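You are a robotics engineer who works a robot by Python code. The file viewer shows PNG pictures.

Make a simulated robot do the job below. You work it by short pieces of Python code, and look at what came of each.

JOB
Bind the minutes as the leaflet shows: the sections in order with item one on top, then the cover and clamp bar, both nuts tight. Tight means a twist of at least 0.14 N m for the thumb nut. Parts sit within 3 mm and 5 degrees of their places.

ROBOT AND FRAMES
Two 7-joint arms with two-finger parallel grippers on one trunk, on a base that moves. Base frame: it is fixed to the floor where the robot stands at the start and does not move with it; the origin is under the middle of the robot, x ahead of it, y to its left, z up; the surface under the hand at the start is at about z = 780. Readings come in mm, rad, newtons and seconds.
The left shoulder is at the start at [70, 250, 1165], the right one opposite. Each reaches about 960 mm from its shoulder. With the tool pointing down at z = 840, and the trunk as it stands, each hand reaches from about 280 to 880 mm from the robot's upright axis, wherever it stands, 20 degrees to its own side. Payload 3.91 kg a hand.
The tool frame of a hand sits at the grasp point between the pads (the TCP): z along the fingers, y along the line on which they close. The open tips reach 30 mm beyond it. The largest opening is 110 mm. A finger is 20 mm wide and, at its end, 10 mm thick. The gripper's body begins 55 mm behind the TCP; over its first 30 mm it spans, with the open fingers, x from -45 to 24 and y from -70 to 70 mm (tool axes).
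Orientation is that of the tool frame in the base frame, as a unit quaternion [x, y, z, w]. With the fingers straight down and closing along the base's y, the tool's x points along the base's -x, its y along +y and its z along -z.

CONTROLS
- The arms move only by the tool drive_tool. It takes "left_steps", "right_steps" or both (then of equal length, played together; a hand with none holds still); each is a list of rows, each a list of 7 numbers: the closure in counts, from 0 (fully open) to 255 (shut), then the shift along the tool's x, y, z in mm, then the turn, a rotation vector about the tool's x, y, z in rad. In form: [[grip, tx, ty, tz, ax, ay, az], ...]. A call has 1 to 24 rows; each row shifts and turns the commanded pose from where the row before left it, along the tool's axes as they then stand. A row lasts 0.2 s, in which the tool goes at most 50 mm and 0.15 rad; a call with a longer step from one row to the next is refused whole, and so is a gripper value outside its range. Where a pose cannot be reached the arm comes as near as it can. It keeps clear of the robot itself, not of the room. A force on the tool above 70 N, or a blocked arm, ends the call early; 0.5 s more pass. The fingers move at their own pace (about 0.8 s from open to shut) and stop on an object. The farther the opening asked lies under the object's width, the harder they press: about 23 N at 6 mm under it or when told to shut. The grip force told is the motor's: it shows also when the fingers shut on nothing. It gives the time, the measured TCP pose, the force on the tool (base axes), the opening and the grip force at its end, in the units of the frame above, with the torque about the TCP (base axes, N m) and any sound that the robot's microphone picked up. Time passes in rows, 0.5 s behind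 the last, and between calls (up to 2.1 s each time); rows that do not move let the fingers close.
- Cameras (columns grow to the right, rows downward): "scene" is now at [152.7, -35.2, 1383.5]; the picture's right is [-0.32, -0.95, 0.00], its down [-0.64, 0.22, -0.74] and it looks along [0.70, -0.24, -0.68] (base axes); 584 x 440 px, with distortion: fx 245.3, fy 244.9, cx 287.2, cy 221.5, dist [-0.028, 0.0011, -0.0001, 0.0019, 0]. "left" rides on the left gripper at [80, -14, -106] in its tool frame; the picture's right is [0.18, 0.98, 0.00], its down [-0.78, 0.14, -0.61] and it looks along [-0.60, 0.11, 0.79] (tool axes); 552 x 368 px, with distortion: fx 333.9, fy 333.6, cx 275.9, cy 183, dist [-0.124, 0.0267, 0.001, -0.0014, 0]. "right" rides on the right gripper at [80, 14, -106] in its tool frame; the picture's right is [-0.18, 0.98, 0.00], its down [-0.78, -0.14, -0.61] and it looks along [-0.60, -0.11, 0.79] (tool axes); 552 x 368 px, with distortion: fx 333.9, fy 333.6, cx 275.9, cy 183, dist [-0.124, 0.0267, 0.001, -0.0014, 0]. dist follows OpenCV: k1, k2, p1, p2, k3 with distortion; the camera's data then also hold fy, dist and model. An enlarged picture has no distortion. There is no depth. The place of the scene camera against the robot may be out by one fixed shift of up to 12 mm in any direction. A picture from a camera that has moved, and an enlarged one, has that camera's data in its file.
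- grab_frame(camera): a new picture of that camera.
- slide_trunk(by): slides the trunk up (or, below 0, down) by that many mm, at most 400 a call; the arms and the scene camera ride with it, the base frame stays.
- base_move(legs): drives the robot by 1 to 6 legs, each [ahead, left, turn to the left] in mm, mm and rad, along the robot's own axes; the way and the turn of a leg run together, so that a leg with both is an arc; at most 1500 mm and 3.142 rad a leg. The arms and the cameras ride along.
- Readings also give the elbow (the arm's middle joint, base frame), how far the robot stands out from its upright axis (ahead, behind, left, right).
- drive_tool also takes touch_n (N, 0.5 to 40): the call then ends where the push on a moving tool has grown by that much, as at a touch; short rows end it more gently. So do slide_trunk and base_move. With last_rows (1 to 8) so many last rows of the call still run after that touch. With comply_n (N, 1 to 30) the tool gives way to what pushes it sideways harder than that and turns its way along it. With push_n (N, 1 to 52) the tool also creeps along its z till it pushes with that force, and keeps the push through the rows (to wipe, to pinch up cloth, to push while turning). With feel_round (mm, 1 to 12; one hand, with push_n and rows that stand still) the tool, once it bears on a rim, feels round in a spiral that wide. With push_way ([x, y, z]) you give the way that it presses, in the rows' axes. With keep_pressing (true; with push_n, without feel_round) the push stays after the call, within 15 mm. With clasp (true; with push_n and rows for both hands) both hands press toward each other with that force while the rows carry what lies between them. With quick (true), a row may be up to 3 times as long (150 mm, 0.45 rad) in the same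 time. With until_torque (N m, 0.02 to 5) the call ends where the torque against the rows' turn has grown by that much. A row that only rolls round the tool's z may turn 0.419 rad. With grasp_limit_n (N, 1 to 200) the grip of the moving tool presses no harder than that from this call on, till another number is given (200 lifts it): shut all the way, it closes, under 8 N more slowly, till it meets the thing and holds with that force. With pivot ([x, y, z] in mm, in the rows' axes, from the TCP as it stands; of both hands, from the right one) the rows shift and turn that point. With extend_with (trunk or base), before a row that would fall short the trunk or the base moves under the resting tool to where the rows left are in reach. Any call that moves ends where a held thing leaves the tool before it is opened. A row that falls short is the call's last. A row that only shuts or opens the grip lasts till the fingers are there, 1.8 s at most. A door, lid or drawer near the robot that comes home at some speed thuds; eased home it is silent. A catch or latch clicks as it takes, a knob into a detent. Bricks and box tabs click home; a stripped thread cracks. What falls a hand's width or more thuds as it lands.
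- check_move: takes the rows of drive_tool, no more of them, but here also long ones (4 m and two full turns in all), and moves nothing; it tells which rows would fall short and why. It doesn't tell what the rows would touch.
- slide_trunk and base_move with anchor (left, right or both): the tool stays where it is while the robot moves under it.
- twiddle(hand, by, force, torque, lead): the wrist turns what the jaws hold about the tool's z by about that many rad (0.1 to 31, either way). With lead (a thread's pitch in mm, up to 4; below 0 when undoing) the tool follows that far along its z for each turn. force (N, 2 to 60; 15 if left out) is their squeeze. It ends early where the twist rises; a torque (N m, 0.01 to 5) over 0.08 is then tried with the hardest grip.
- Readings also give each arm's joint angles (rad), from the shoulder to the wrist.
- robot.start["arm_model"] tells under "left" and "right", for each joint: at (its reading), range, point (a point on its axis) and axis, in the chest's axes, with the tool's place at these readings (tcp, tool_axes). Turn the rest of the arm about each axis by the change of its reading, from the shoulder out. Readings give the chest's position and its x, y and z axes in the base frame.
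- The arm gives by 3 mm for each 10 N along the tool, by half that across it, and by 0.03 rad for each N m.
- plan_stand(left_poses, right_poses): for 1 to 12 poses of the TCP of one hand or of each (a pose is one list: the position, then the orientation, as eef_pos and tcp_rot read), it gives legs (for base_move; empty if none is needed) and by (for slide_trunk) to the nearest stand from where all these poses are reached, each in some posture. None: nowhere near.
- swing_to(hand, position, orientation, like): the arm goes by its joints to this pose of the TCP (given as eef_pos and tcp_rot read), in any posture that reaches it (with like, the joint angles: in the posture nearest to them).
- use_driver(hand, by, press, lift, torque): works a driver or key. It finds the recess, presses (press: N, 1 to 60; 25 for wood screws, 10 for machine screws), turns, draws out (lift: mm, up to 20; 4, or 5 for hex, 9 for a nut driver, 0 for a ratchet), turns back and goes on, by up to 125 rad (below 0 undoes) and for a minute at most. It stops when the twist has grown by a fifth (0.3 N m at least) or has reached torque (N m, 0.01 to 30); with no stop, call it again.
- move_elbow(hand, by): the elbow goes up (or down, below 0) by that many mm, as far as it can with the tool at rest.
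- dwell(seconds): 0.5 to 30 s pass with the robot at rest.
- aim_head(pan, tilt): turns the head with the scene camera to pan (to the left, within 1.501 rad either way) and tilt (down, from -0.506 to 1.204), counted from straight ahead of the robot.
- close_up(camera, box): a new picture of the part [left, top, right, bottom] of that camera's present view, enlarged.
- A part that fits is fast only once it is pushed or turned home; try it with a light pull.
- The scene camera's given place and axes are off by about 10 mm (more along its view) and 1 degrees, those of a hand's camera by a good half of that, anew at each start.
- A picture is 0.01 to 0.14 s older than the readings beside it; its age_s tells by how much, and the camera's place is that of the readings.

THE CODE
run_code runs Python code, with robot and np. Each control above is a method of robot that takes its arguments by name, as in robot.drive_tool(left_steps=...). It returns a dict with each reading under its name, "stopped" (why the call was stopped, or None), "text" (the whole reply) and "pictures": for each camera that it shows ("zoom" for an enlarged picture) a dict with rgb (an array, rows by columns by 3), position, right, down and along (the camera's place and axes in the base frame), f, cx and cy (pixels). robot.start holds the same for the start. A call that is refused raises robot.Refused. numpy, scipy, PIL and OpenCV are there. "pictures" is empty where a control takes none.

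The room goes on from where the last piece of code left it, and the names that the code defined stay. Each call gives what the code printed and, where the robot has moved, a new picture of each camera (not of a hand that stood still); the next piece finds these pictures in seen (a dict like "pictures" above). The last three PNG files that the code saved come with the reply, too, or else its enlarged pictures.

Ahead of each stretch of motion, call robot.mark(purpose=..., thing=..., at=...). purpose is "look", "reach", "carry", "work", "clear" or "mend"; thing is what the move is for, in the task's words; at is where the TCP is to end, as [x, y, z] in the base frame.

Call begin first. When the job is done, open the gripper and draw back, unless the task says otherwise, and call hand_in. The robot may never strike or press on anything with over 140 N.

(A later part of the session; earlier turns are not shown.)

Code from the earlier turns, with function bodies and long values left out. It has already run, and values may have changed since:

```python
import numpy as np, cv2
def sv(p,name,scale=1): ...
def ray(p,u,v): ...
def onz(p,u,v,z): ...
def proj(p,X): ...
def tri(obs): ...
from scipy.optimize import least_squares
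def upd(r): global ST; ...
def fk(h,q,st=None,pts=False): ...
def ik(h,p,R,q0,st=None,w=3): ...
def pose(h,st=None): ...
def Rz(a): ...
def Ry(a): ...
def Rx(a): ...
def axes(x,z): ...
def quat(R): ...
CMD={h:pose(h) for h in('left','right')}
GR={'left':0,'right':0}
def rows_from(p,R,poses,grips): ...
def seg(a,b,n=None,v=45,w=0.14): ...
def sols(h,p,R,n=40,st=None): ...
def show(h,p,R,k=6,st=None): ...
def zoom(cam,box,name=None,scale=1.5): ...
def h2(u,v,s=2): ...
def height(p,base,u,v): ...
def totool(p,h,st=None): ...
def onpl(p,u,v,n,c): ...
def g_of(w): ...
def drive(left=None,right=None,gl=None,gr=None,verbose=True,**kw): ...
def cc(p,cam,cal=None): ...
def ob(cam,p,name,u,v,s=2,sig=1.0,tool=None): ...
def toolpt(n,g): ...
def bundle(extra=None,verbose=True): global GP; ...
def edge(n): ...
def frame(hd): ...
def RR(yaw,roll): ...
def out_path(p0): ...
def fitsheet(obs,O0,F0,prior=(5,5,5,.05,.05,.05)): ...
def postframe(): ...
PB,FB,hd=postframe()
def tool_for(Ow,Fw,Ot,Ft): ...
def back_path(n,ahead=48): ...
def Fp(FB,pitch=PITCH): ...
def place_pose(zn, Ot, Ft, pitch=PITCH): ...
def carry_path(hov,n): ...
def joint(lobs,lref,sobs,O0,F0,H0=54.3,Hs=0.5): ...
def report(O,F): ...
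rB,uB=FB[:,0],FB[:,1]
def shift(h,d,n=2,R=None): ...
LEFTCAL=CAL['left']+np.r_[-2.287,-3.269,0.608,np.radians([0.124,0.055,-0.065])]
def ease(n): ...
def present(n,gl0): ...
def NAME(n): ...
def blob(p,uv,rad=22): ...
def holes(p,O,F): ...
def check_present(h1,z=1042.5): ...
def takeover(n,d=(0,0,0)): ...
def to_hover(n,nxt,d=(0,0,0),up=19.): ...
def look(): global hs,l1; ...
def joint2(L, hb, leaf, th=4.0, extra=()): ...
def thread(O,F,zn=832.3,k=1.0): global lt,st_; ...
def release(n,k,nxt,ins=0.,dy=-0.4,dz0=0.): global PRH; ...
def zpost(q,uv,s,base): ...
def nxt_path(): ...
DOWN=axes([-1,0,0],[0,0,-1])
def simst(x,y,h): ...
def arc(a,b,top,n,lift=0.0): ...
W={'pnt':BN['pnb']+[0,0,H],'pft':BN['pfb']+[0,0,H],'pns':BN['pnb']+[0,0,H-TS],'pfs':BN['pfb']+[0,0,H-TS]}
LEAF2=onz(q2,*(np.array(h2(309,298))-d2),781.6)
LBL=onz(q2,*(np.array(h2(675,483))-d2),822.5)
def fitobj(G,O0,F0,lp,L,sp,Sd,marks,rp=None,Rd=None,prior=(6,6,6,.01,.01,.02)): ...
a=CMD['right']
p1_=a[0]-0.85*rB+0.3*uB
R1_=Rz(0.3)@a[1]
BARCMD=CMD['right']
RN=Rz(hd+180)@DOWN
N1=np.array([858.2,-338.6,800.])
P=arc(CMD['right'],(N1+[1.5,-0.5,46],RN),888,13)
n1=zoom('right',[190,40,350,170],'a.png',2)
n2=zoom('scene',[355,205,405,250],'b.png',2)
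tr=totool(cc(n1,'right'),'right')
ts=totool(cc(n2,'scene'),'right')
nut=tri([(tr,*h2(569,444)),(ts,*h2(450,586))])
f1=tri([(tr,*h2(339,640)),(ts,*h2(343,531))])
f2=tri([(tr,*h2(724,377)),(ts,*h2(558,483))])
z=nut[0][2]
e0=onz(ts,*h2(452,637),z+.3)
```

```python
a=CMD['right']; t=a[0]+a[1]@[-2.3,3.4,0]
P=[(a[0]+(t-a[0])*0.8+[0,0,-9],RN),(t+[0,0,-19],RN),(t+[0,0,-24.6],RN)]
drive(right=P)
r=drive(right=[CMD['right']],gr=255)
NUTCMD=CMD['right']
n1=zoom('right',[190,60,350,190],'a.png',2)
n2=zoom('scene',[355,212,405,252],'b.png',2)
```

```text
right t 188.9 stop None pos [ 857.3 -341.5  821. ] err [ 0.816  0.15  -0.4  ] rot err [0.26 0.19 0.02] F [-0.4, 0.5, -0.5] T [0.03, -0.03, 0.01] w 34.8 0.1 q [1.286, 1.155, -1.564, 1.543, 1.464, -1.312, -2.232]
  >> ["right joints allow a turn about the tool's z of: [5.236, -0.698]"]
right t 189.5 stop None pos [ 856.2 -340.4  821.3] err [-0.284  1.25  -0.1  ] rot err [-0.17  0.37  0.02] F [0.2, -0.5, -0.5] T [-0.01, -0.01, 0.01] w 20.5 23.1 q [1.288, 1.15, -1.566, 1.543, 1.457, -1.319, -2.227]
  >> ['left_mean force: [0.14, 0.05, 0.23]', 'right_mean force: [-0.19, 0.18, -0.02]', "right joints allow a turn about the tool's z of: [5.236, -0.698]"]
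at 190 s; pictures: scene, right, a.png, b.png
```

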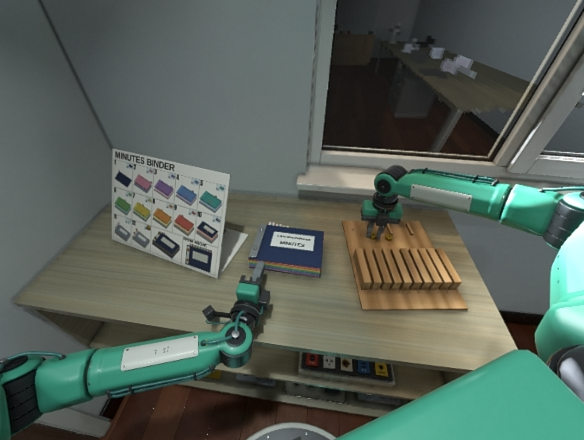

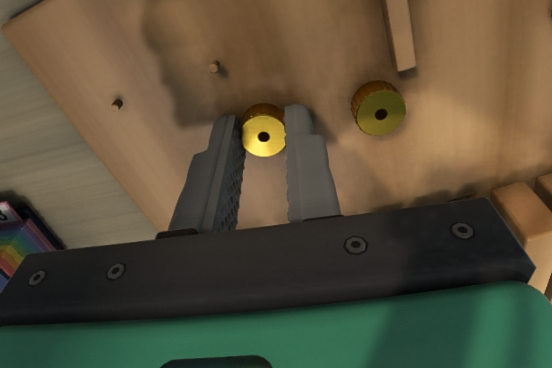

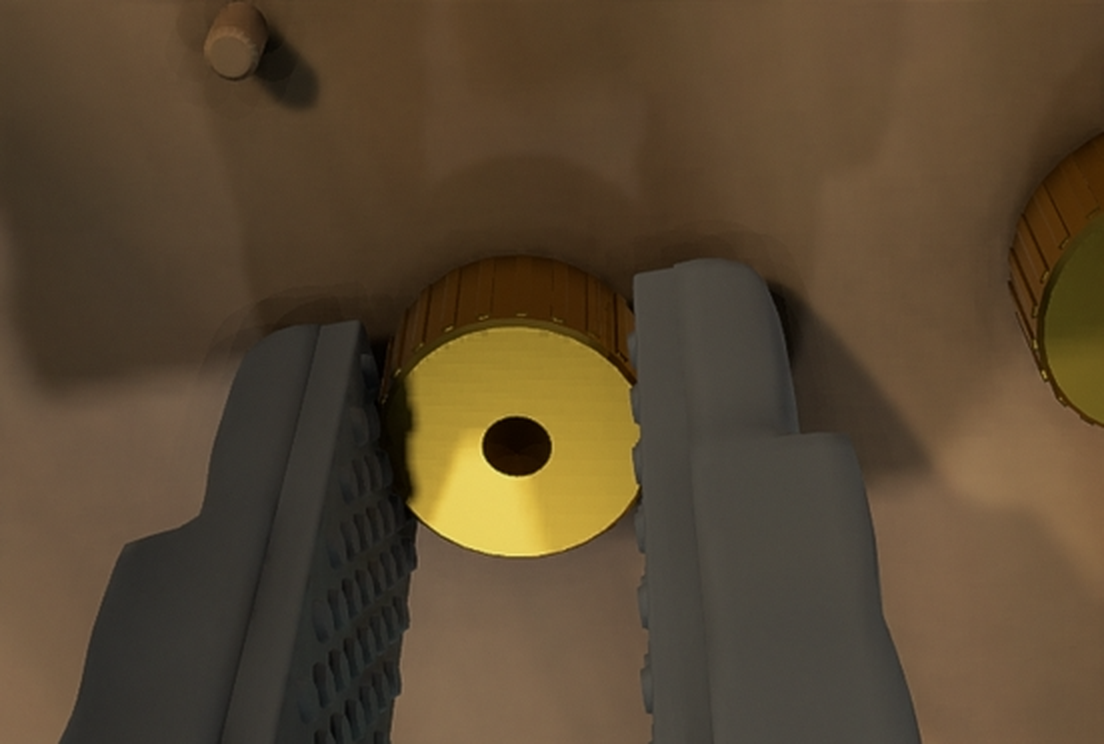

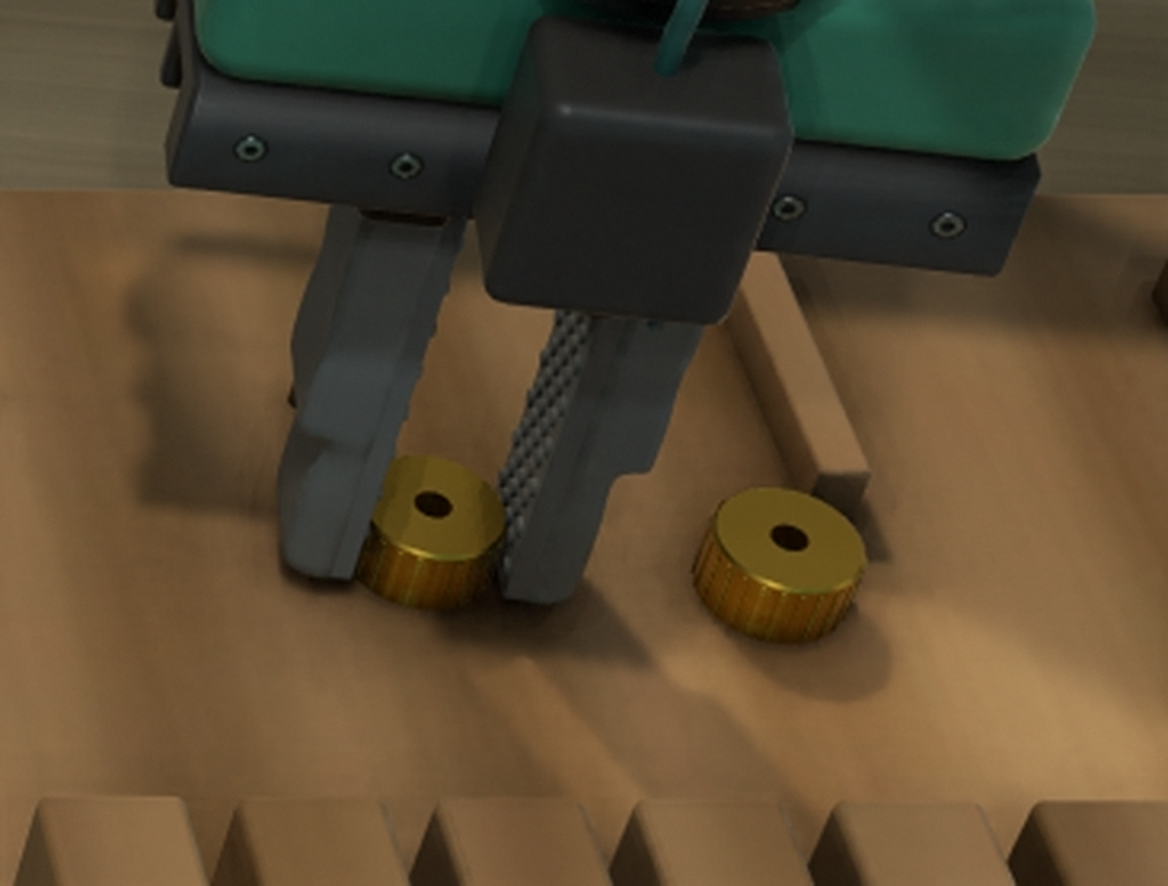

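```python
tr=totool(cc(n1,'right'),'right'); ts=totool(cc(n2,'scene'),'right')
nut=tri([(tr,*h2(517,446)),(ts,*h2(432,504))]);print('nut',nut, 'right cam only',onz(tr,*h2(517,446),nut[0][2]))
nt=onz(tr,*h2(517,446),nut[0][2])
pf=BARCMD[0]+40*uB+RN@[-1.3-nt[0],0.2-nt[1],0]; pf[2]=875.5; print(pf)
P=arc(CMD['right'],(pf,RN),890,13)
robot.mark(purpose='carry',thing='first thumb nut, onto the far post',at=(pf-[0,0,5]).tolist())
c=robot.check_move(right_steps=rows_from(*CMD['right'],P,[255]*24))['text']; assert 'every row' in c,c
r=drive(right=P,gr=255)
l4=zoom('left',[245,0,335,60],'a.png',2)
s4=zoom('scene',[238,208,288,258],'b.png',2)
n3=zoom('right',[190,60,350,215],'c.png',2)
```

```text
nut (array([-0.201, -1.7  , 19.921]), [0.87, 0.87]) right cam only [-0.444 -0.865 19.921]
[897.017  23.175 875.5  ]
right t 193.5 stop None pos [896.7  23.1 876. ] err [-0.317 -0.075  0.5  ] rot err [ 0.1  -0.13  0.02] F [0.4, -0.3, -1.3] T [-0.02, -0.02, 0.0] w 20.5 23.0 q [1.407, 0.447, -1.538, 1.306, 1.433, -1.491, -1.773]
  >> ["right joints allow a turn about the tool's z of: [4.887, -1.222]"]
at 194 s; pictures: scene, right, a.png, b.png, c.png
```

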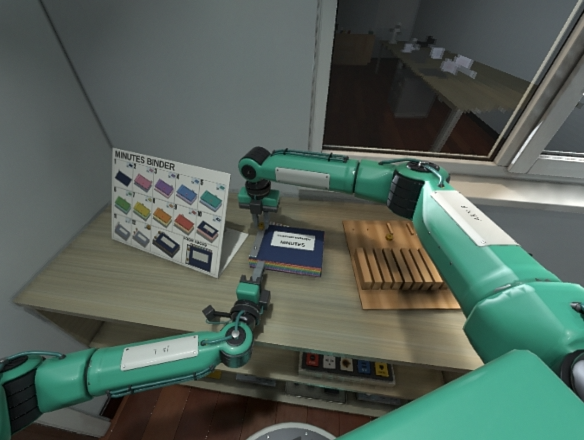

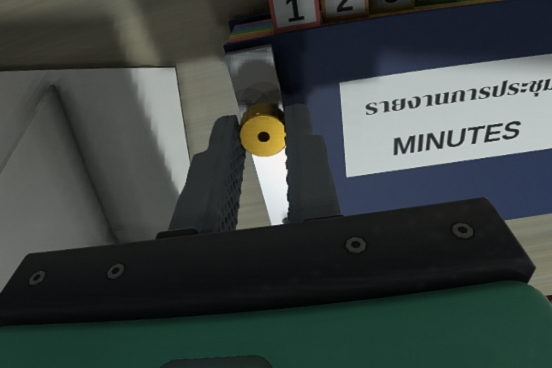

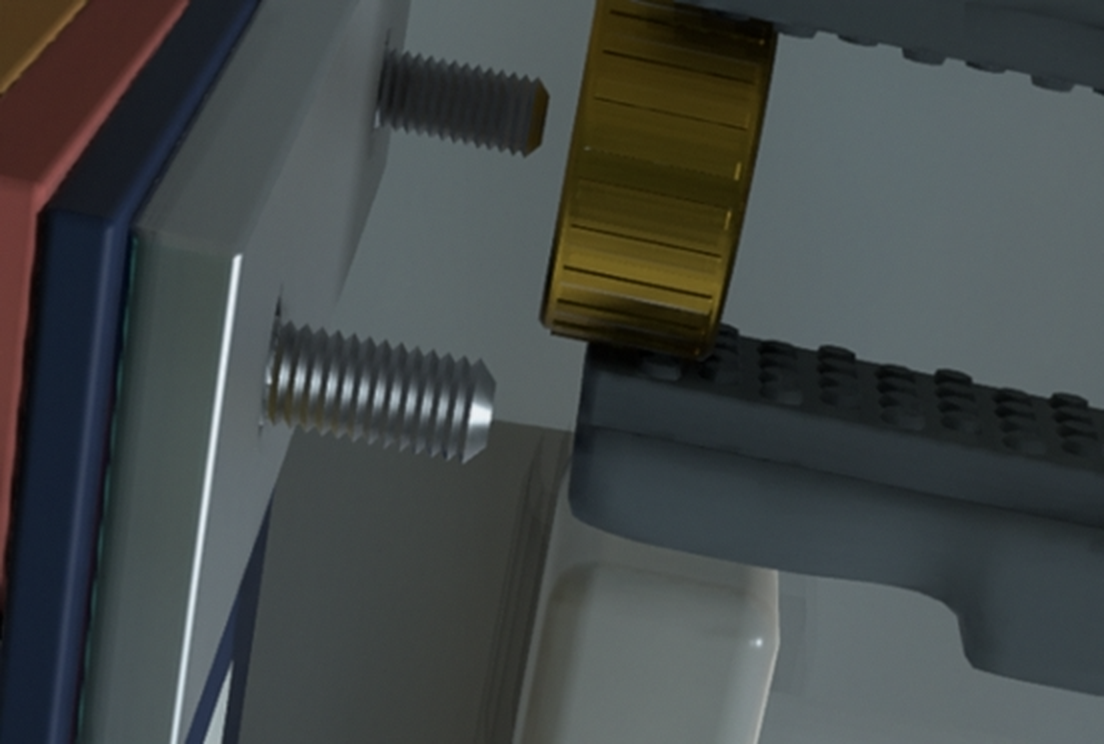

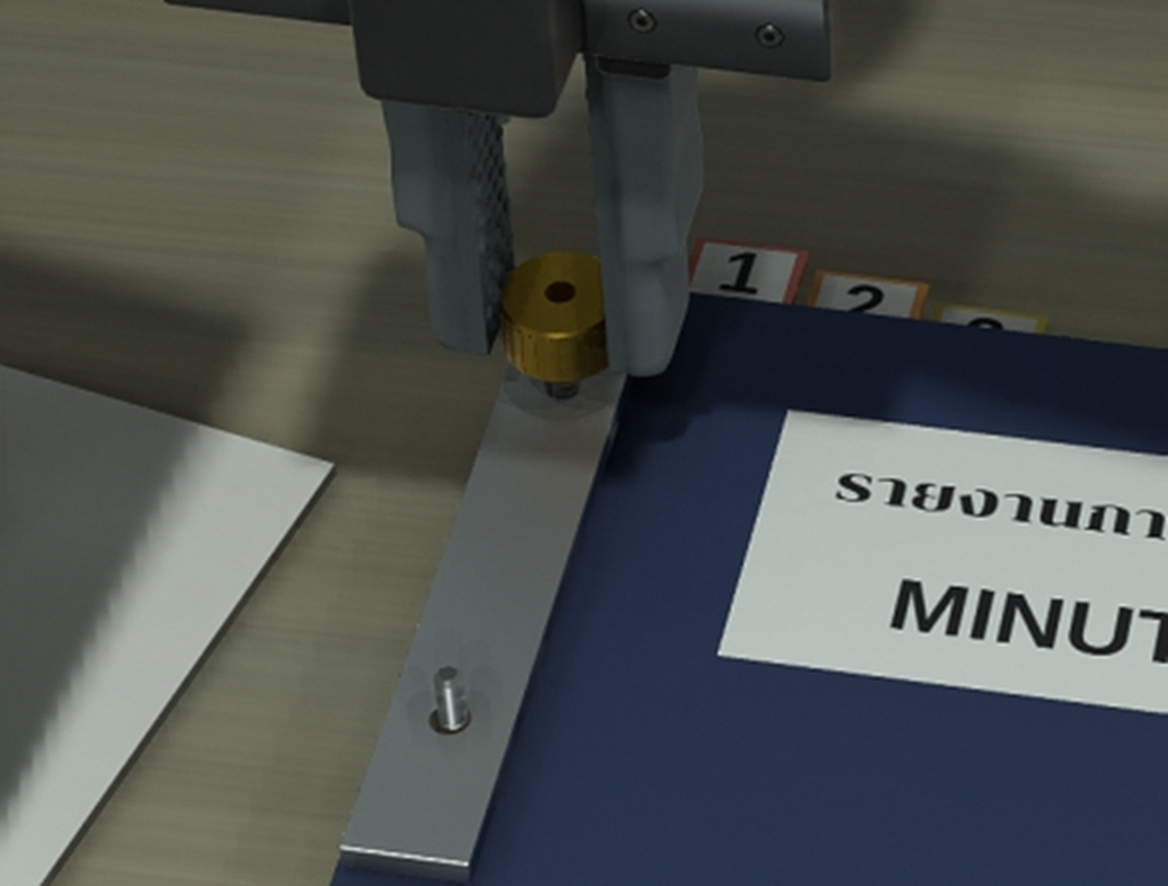

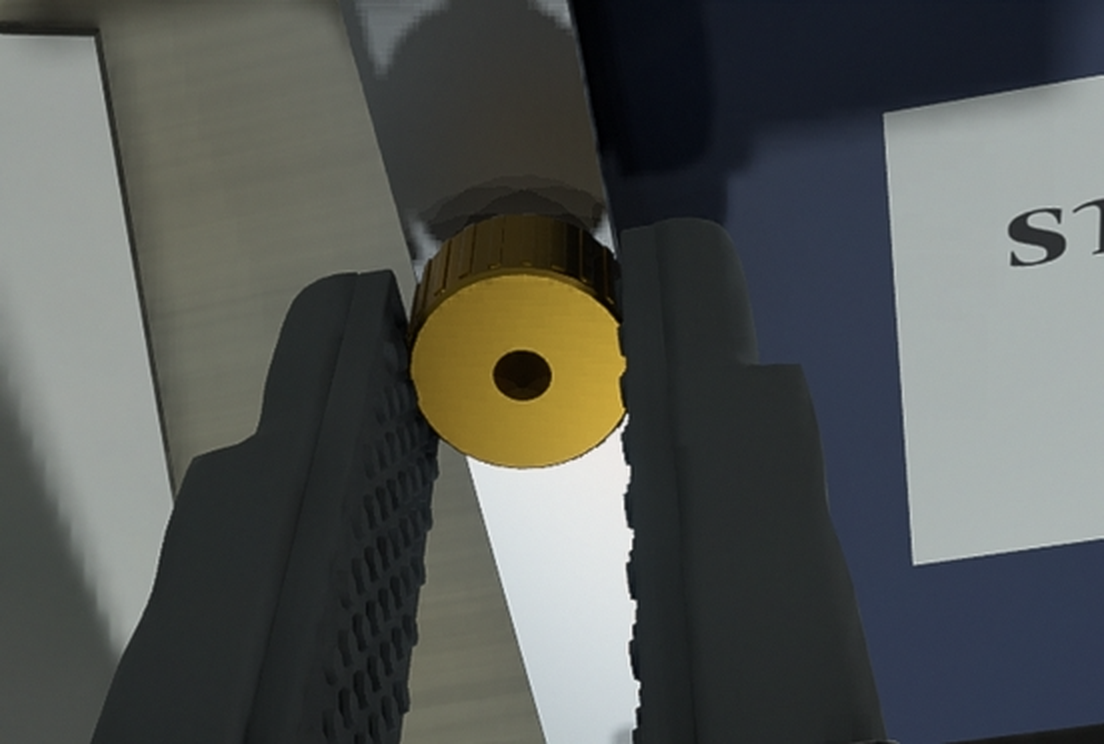

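```python
def nutoff(lp,tipn,tipf,silR,silL,face,post,Rn=11.1):
    # register the left camera on both tips, then lateral offset and gap
    def f(x):
        ql=cc(lp,'left',{'left':LEFTCAL+x}); r=[]
        for n,uv in(('pnt',tipn),('pft',tipf)):
            if uv is None: continue
            d=(W[n]-ql['position'])@ql['along']; r+=list((proj(ql,W[n])-h2(*uv))*d/ql['f']/0.1)
        return np.r_[r,x/[2,2,2,.004,.004,.004]]
    x=least_squares(f,np.zeros(6)).x; ql=cc(lp,'left',{'left':LEFTCAL+x}); T=W[post]
    v=(T-ql['position'])*[1,1,0]; v/=np.linalg.norm(v); lat=np.cross(v,[0,0,1])
    out={}
    for nm,uv in(('R',silR),('L',silL)):
        if uv is None: continue
        X=onpl(ql,*h2(*uv),v,v@T); out[nm]=((X-T)@lat,(X-T)[2])
    print('lat dir (r,u)',(FB.T@lat)[:2],out,[ (onpl(ql,*h2(*uv),v,v@T)-T)@np.stack([lat,[0,0,1]],1) for uv in face])
    return ql
ql=nutoff(l4,(492,416),(546,119),(548,333),None,[(710,360),(538,76),(525,156),(778,22),(723,335)],'pft')
q=cc(s4,'scene'); dl=np.array(h2(446,674))-proj(q,W['pnt']); print(dl,np.array(h2(334,464))-proj(q,LEAF2),np.array(h2(718,655))-proj(q,LBL))
for z in(852,853,854): print(z,FB.T@(onz(q,*(np.array(h2(560,292))-dl),z)-W['pft']))
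print('post foot',FB.T@(onz(q,*(np.array(h2(562,388))-dl),827)-W['pft']))
```

```text
lat dir (r,u) [ 0.987 -0.163] {'R': (np.float64(12.419717145711926), np.float64(2.6678052228179467))} [array([12.069, 13.802]), array([-2.4  , -0.995]), array([ 2.313, -0.93 ]), array([-8.199, 13.812]), array([10.419, 14.332])]
[0.238 2.655] [0.357 3.041] [0.691 2.977]
852 [ 0.183 -0.157 13.043]
853 [ 0.513 -1.163 14.043]
854 [ 0.844 -2.169 15.043]
post foot [ -1.444   0.448 -11.957]
at 194 s; pictures: none, as the robot has not moved
```

```python
a=CMD['right']; p1_=a[0]-0.95*rB+1.2*uB
r=drive(right=[(p1_+[0,0,-dz],RN) for dz in(0.3,1.2,2.2,3.0,3.6,4.2)],touch_n=2.5)
l4=zoom('left',[245,0,335,60],'a.png',2)
s4=zoom('scene',[238,208,288,258],'b.png',2)
```

```text
right t 194.9 stop None pos [898.6  24.4 870.9] err [ 0.153  0.68  -0.4  ] rot err [ 0.1  -0.13  0.02] F [0.7, -0.1, 0.4] T [0.04, 0.01, 0.03] w 20.5 22.6 q [1.401, 0.442, -1.538, 1.293, 1.429, -1.485, -1.778]
  >> ["right joints allow a turn about the tool's z of: [4.887, -1.222]"]
at 195 s; pictures: scene, right, a.png, b.png
```

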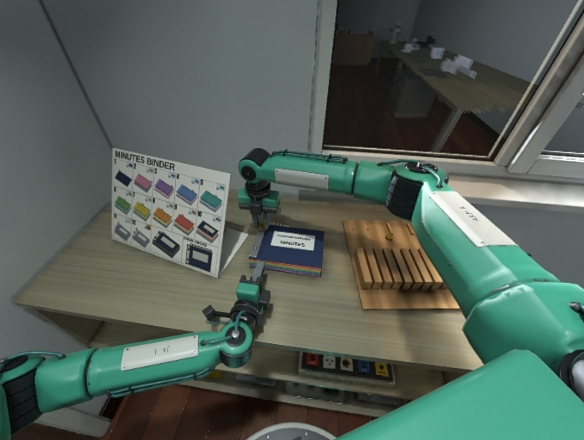

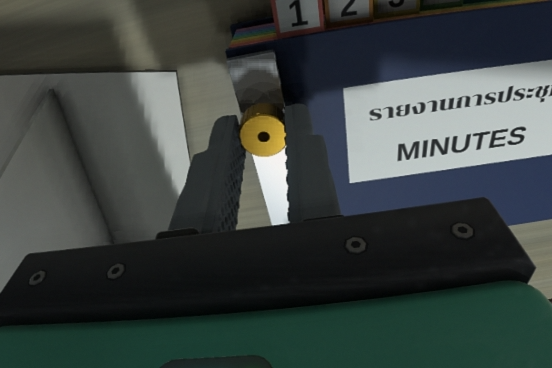

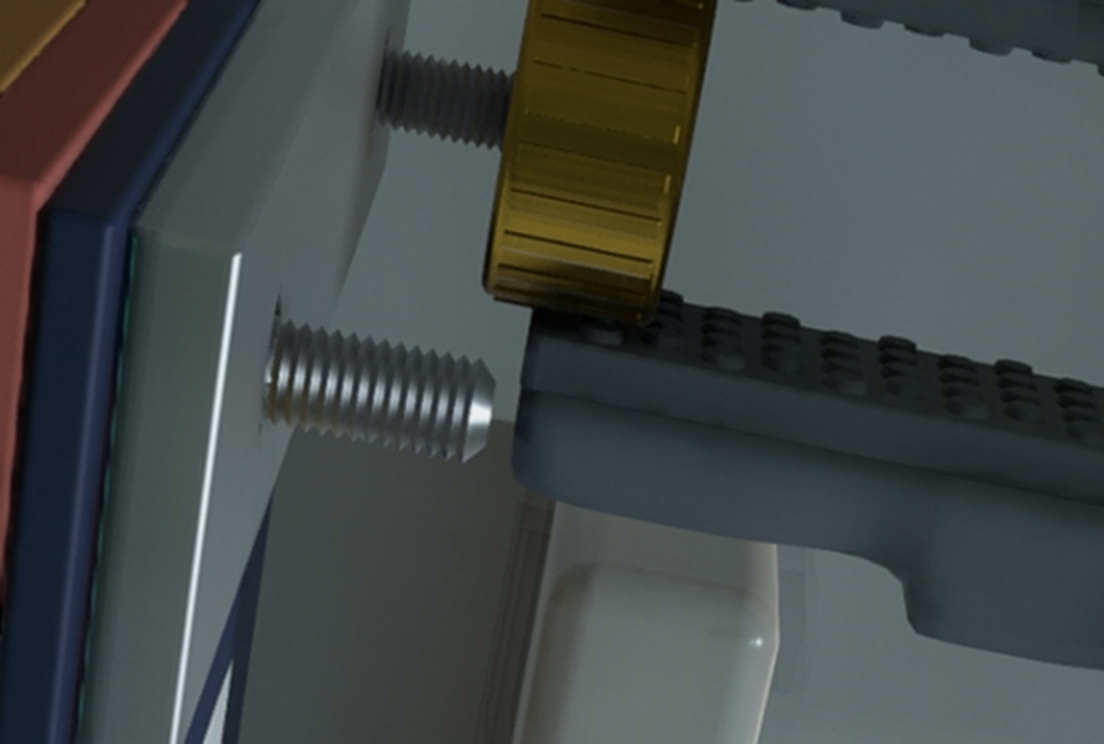

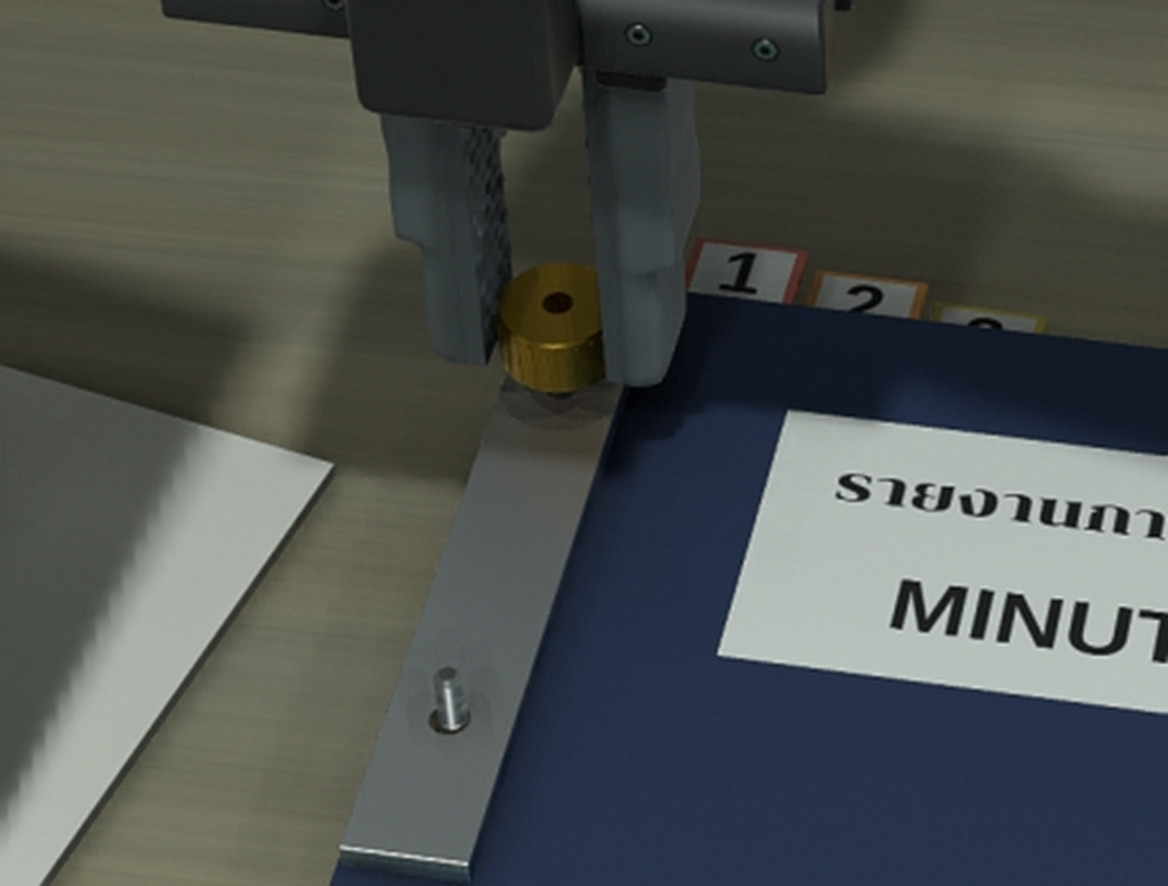

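```python
a=CMD['right']
r=drive(right=[(a[0]+[0,0,-dz],RN) for dz in np.arange(0.6,5,0.6)],touch_n=3)
print(a[0],CMD['right'][0])
l4=zoom('left',[245,0,335,60],'a.png',2)
```

```text
right t 196.8 stop None pos [899.1  23.5 866. ] err [ 0.653 -0.22  -0.5  ] rot err [ 0.1  -0.13  0.02] F [0.3, -0.4, -0.9] T [-0.01, 0.01, -0.01] w 20.5 23.3 q [1.395, 0.44, -1.539, 1.29, 1.424, -1.478, -1.78]
  >> ["right joints allow a turn about the tool's z of: [4.887, -1.222]"]
[898.447  23.72  871.3  ] [898.447  23.72  866.5  ]
at 197 s; pictures: scene, right, a.png
```

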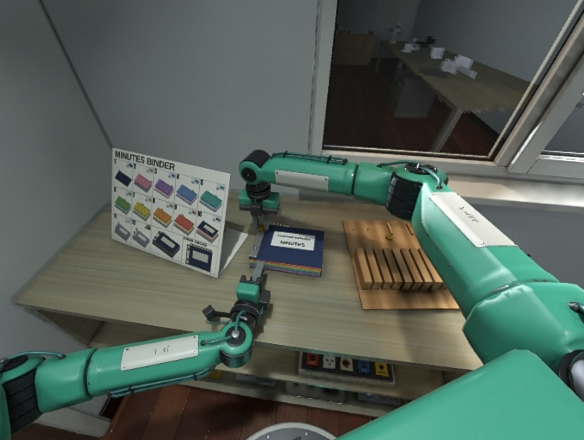

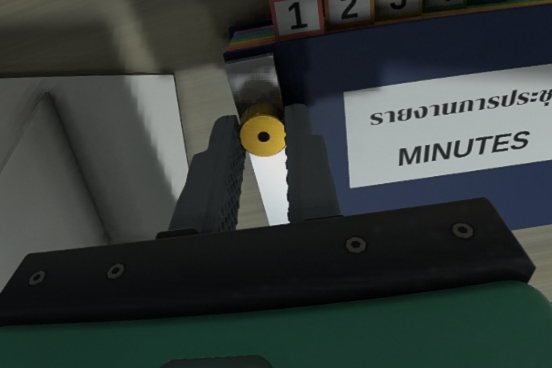

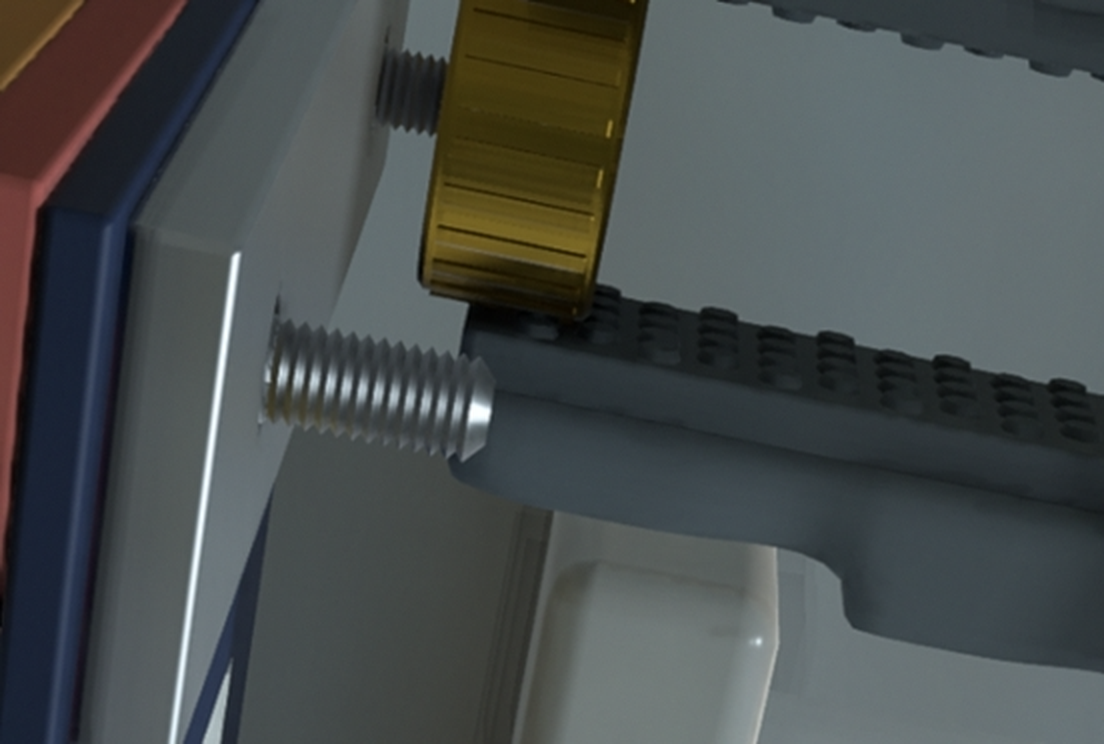

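```python
a=CMD['right']
r=drive(right=[(a[0]+[0,0,-dz],RN) for dz in np.arange(0.6,6.7,0.6)],touch_n=3)
print(a[0],CMD['right'][0]); print(r['text'][:200])
l4=zoom('left',[245,0,335,60],'a.png',2)
```

```text
right t 198.0 stop stopped in row 3 (right hand): the force on the tool changed by as much as was asked; the commanded pose now lies on the row's line, as far along as the tool got pos [899.3  23.  864.5] err [ 0.853 -0.72   4.6  ] rot err [ 0.21 -0.15  0.02] F [2.2, 2.7, -1.9] T [0.01, 0.0, 0.0] w 20.4 23.2 q [1.391, 0.442, -1.539, 1.292, 1.422, -1.475, -1.78]
  >> ["right joints allow a turn about the tool's z of: [4.887, -1.222]", "stopped in row 3 (right hand): the force on the tool changed by as much as was asked; the commanded pose now lies on the row's line, as far along as the tool got"]
[898.447  23.72  866.5  ] [899.3  23.  864.5]
time_s: 198.0
left_eef_pos: [723.1, 42.2, 844.7]
left_tcp_rot: [0.587, 0.436, 0.405, 0.549]
left_force: [0.2, 0.1, 0.0]
left_ft_torque: [0.02, 0.01, 0.0]
left_grip_width: 6.5
left_finger_force: 0.0
le
at 198 s; pictures: scene, a.png
```

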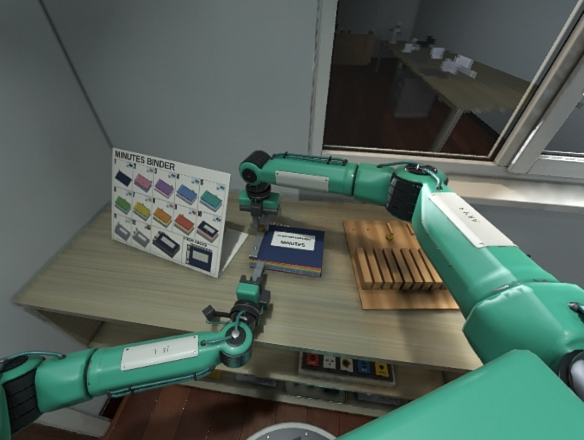

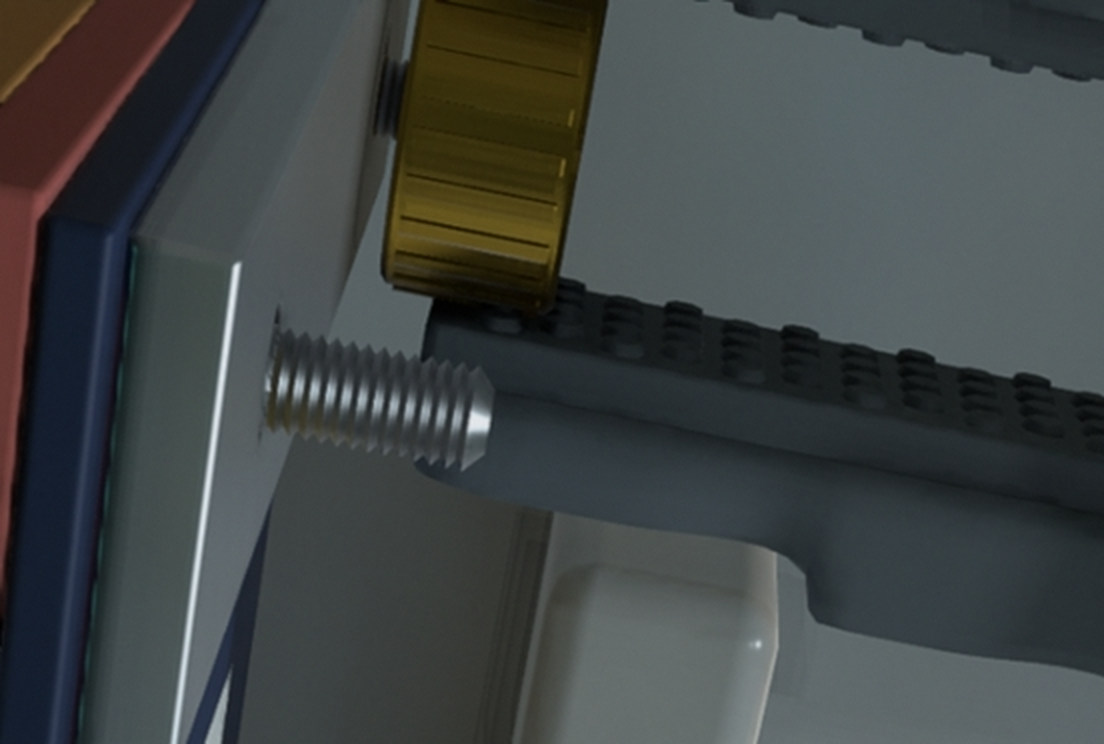

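```python
def rr(rows,verbose=True,**kw):
    r=upd(robot.drive_tool(right_steps=[[float(v) for v in w] for w in rows],**kw)); GR['right']=rows[-1][0]; CMD['right']=pose('right')
    R=CMD['right'][1]; hx=np.degrees(np.arctan2(R[1,0],R[0,0]))%360
    ex=[l for l in r['text'].split('\n') if not l.split(':')[0] in robot.start and 'allow' not in l and 'left_mean' not in l]
    if verbose: print('t',r['time_s'],'hx %.1f'%hx,'pos',r['right_eef_pos'],'F',r['right_force'],'T',r['right_ft_torque'],'w',r['right_grip_width'],r['right_finger_force'],ex)
    return r
def hx():
    R=pose('right')[1]; return np.degrees(np.arctan2(R[1,0],R[0,0]))%360
robot.mark(purpose='work',thing='first thumb nut',at=CMD['right'][0].tolist())
rows=[[255,0.2,-0.4,0.2,0,0,0.1]]+[[255,0,0,0,0,0,(np.pi-0.1)/8]]*8
r=rr(rows,until_torque=0.1)
l4=zoom('left',[245,0,335,60],'a.png',2)
```

```text
t 200.2 hx 162.4 pos [899.6, 23.1, 864.3] F [-0.2, -1.0, -2.6] T [-0.02, -0.08, 0.04] w 19.5 22.8 []
at 200 s; pictures: scene, right, a.png
```

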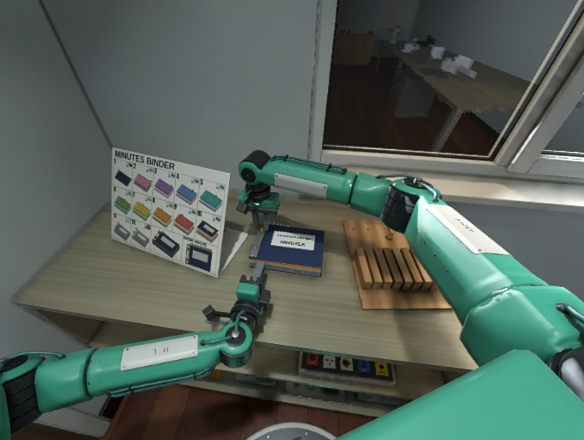

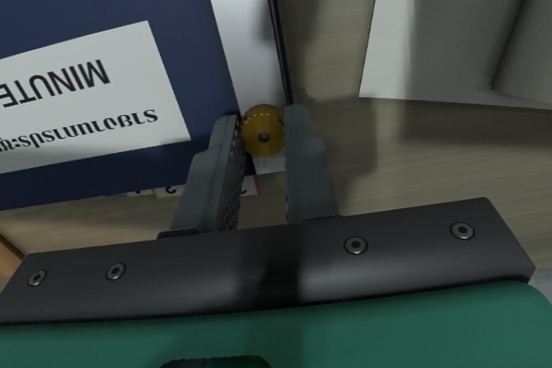

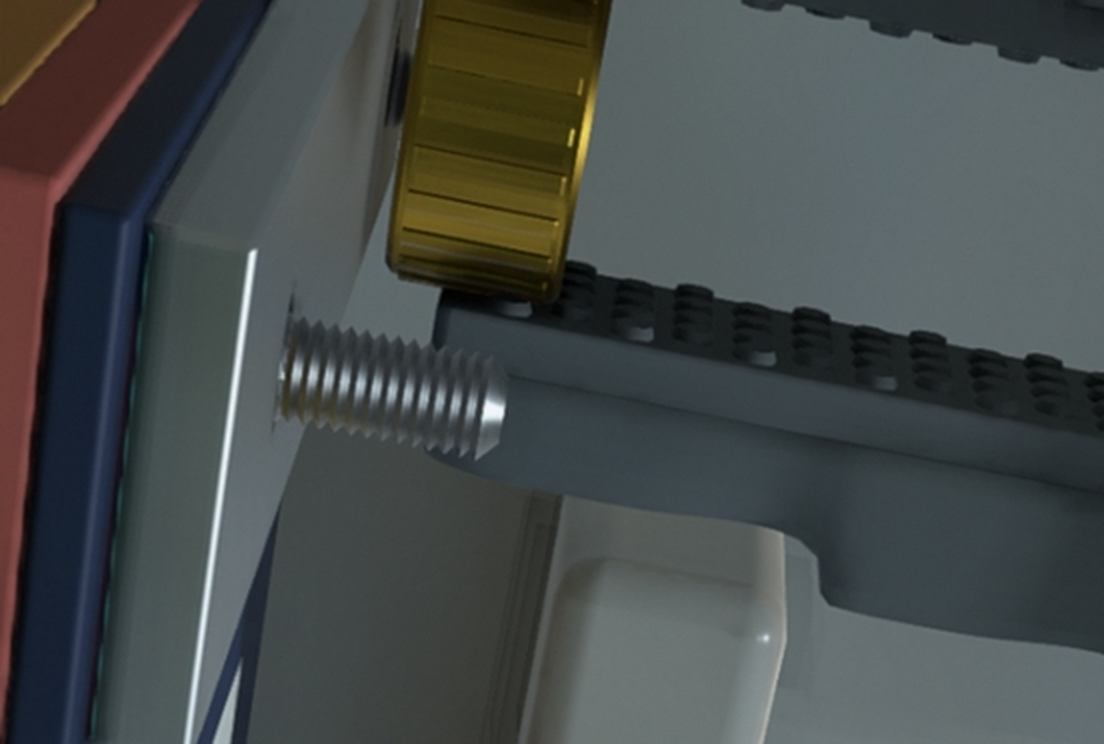

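```python
GO=g_of(31)
def regrip(back=np.pi,dz=0.4,g=255,dxy=(0,0)):
    n=int(np.ceil(back/0.41))
    return rr([[GO,0,0,0,0,0,0]]+[[GO,dxy[0],dxy[1],dz,0,0,-0.12]]+[[GO,0,0,0,0,0,-(back-0.12)/n]]*n+[[g,0,0,0,0,0,0]])
def turn(by=np.pi,step=0.393,tq=0.1,g=255):
    n=int(np.ceil(by/step-1e-3))
    return rr([[g,0,0,0,0,0,by/n]]*n,until_torque=tq)
for i in range(3):
    regrip(dz=0.8 if i==0 else 0.4)
    r=turn()
    l4=zoom('left',[245,0,335,60],'%s.png'%'abc'[i],1.5)
    if r['stopped']: break
```

```text
t 203.3 hx 342.5 pos [898.8, 24.2, 864.9] F [-1.1, -0.4, -0.4] T [-0.03, -0.01, 0.02] w 19.5 22.7 []
t 205.4 hx 162.4 pos [901.0, 22.5, 865.4] F [4.0, 0.3, -0.5] T [0.04, -0.05, -0.02] w 19.4 23.5 []
t 208.9 hx 342.5 pos [899.4, 23.8, 863.8] F [-0.2, -0.9, 0.9] T [-0.05, 0.03, 0.02] w 19.4 22.7 []
t 211.0 hx 162.6 pos [898.2, 24.0, 863.8] F [-1.5, -0.5, 0.6] T [-0.01, 0.14, 0.06] w 19.4 22.9 []
t 214.1 hx 342.8 pos [897.9, 24.4, 863.8] F [-1.1, -1.4, 0.0] T [-0.08, 0.03, 0.04] w 19.4 23.1 []
t 216.3 hx 162.1 pos [900.0, 23.0, 863.0] F [2.2, -0.1, 0.4] T [0.03, -0.06, 0.0] w 19.4 22.9 []
at 216 s; pictures: scene, a.png, b.png, c.png
```

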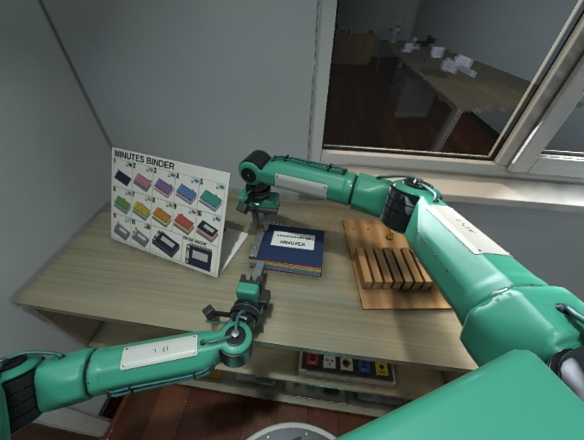

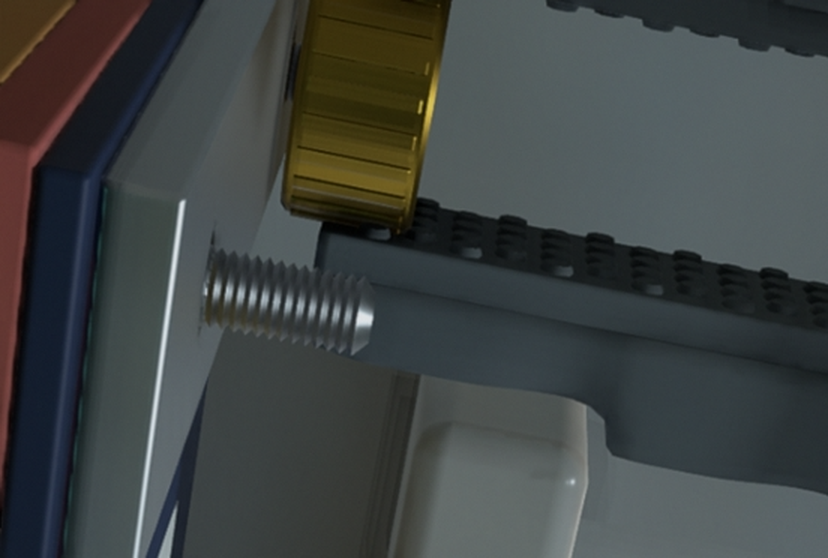

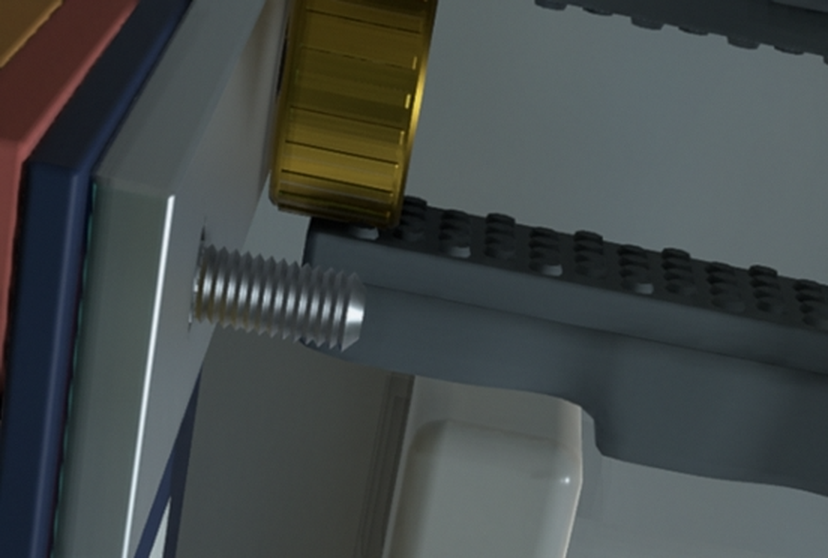

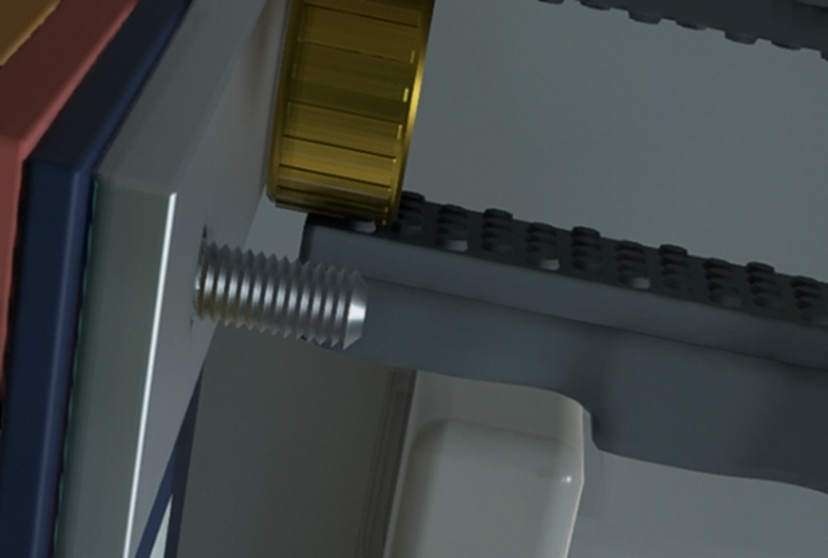

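```python
for i in range(2):
    regrip(dz=0.35)
    r=turn(step=(0.3,0.2)[i],tq=0.1)
    l4=zoom('left',[245,0,335,60],'%s.png'%'abc'[i],1.5)
    if r['stopped']: break
```

```text
t 219.4 hx 342.6 pos [898.2, 23.3, 863.1] F [0.5, 0.7, 0.7] T [-0.03, -0.05, 0.01] w 19.4 22.7 []
t 222.0 hx 162.5 pos [898.4, 23.1, 862.7] F [-1.4, -0.5, -0.8] T [-0.04, -0.06, -0.02] w 19.4 23.1 []
t 225.2 hx 342.6 pos [900.1, 24.2, 863.0] F [-0.7, -1.4, 0.6] T [-0.06, 0.0, 0.04] w 19.4 23.1 []
t 229.3 hx 162.9 pos [899.3, 23.5, 862.4] F [-0.2, -0.8, -2.0] T [-0.01, -0.04, -0.02] w 19.4 23.3 []
at 229 s; pictures: scene, a.png, b.png
```

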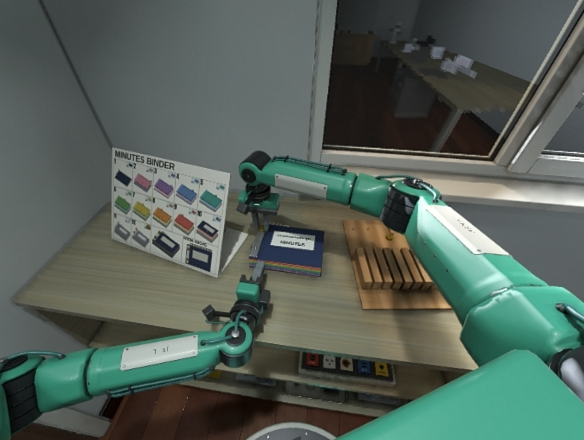

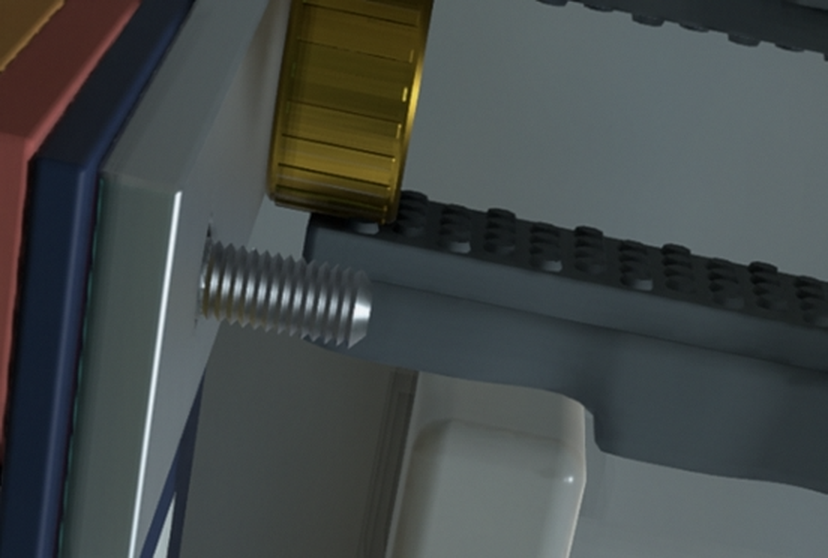

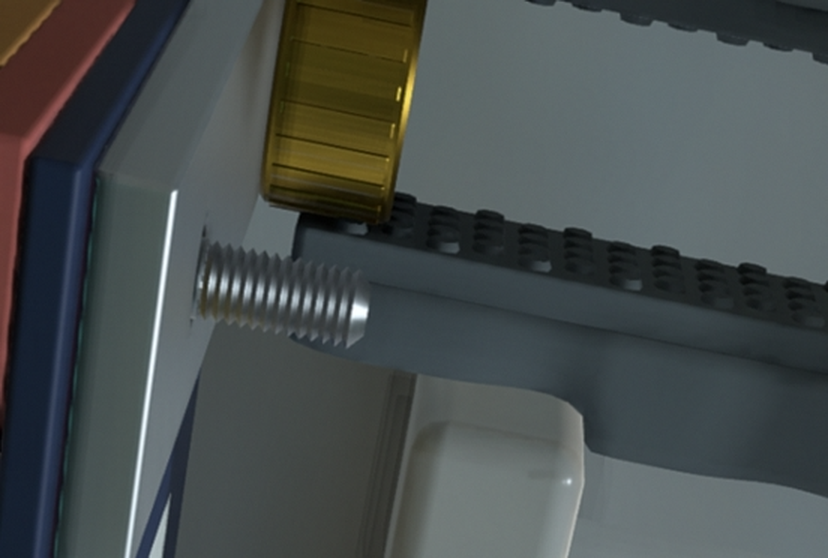

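```python
regrip(dz=0.3)
r=turn(step=0.15,tq=0.12)
l4=zoom('left',[245,0,335,60],'a.png',1.5)
```

```text
t 233.0 hx 342.5 pos [899.0, 24.3, 863.2] F [-0.5, 0.2, 3.4] T [0.04, 0.03, 0.03] w 19.4 22.8 []
t 238.4 hx 163.0 pos [898.4, 23.7, 864.3] F [2.3, -0.6, 1.5] T [0.01, 0.0, 0.1] w 19.4 23.2 []
at 238 s; pictures: scene, a.png
```

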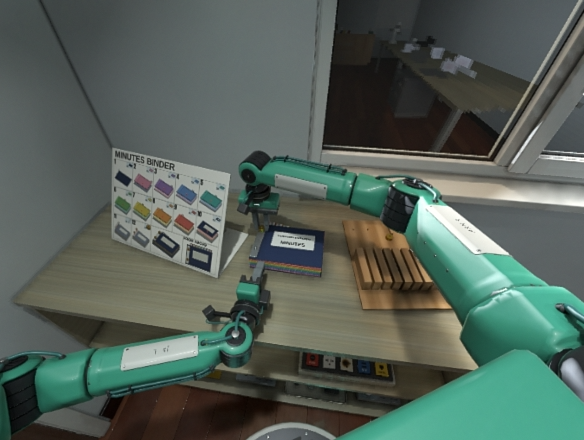

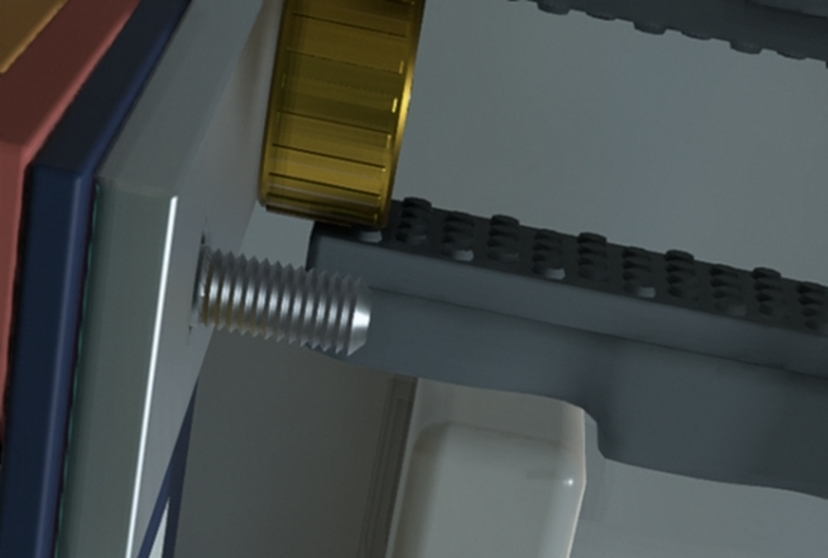

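```python
regrip(dz=0.6)
r=rr([[255,0,0,0,0,0,0.08]]*20,until_torque=0.2)
T=[]
for i in range(1):
    d=upd(robot.dwell(seconds=0.5)); print([l for l in d['text'].split('\n') if 'right_' in l and('force' in l or 'torque' in l)])
l4=zoom('left',[245,0,335,60],'a.png',1.5)
s4=zoom('scene',[235,205,335,290],'b.png',1.5)
```

```text
t 241.5 hx 342.8 pos [899.1, 24.5, 862.4] F [-0.7, -0.1, 0.2] T [-0.03, 0.03, 0.04] w 19.5 22.7 []
t 245.8 hx 251.4 pos [899.4, 23.3, 863.1] F [4.0, 3.1, 0.2] T [0.03, -0.05, 0.21] w 19.5 23.2 []
['right_force: [3.9, 3.1, 0.1]', 'right_mean force: [3.81, 3.12, -0.08]', 'right_ft_torque: [0.04, -0.02, 0.06]', 'right_finger_force: 23.1']
at 246 s; pictures: scene, right, a.png, b.png
```

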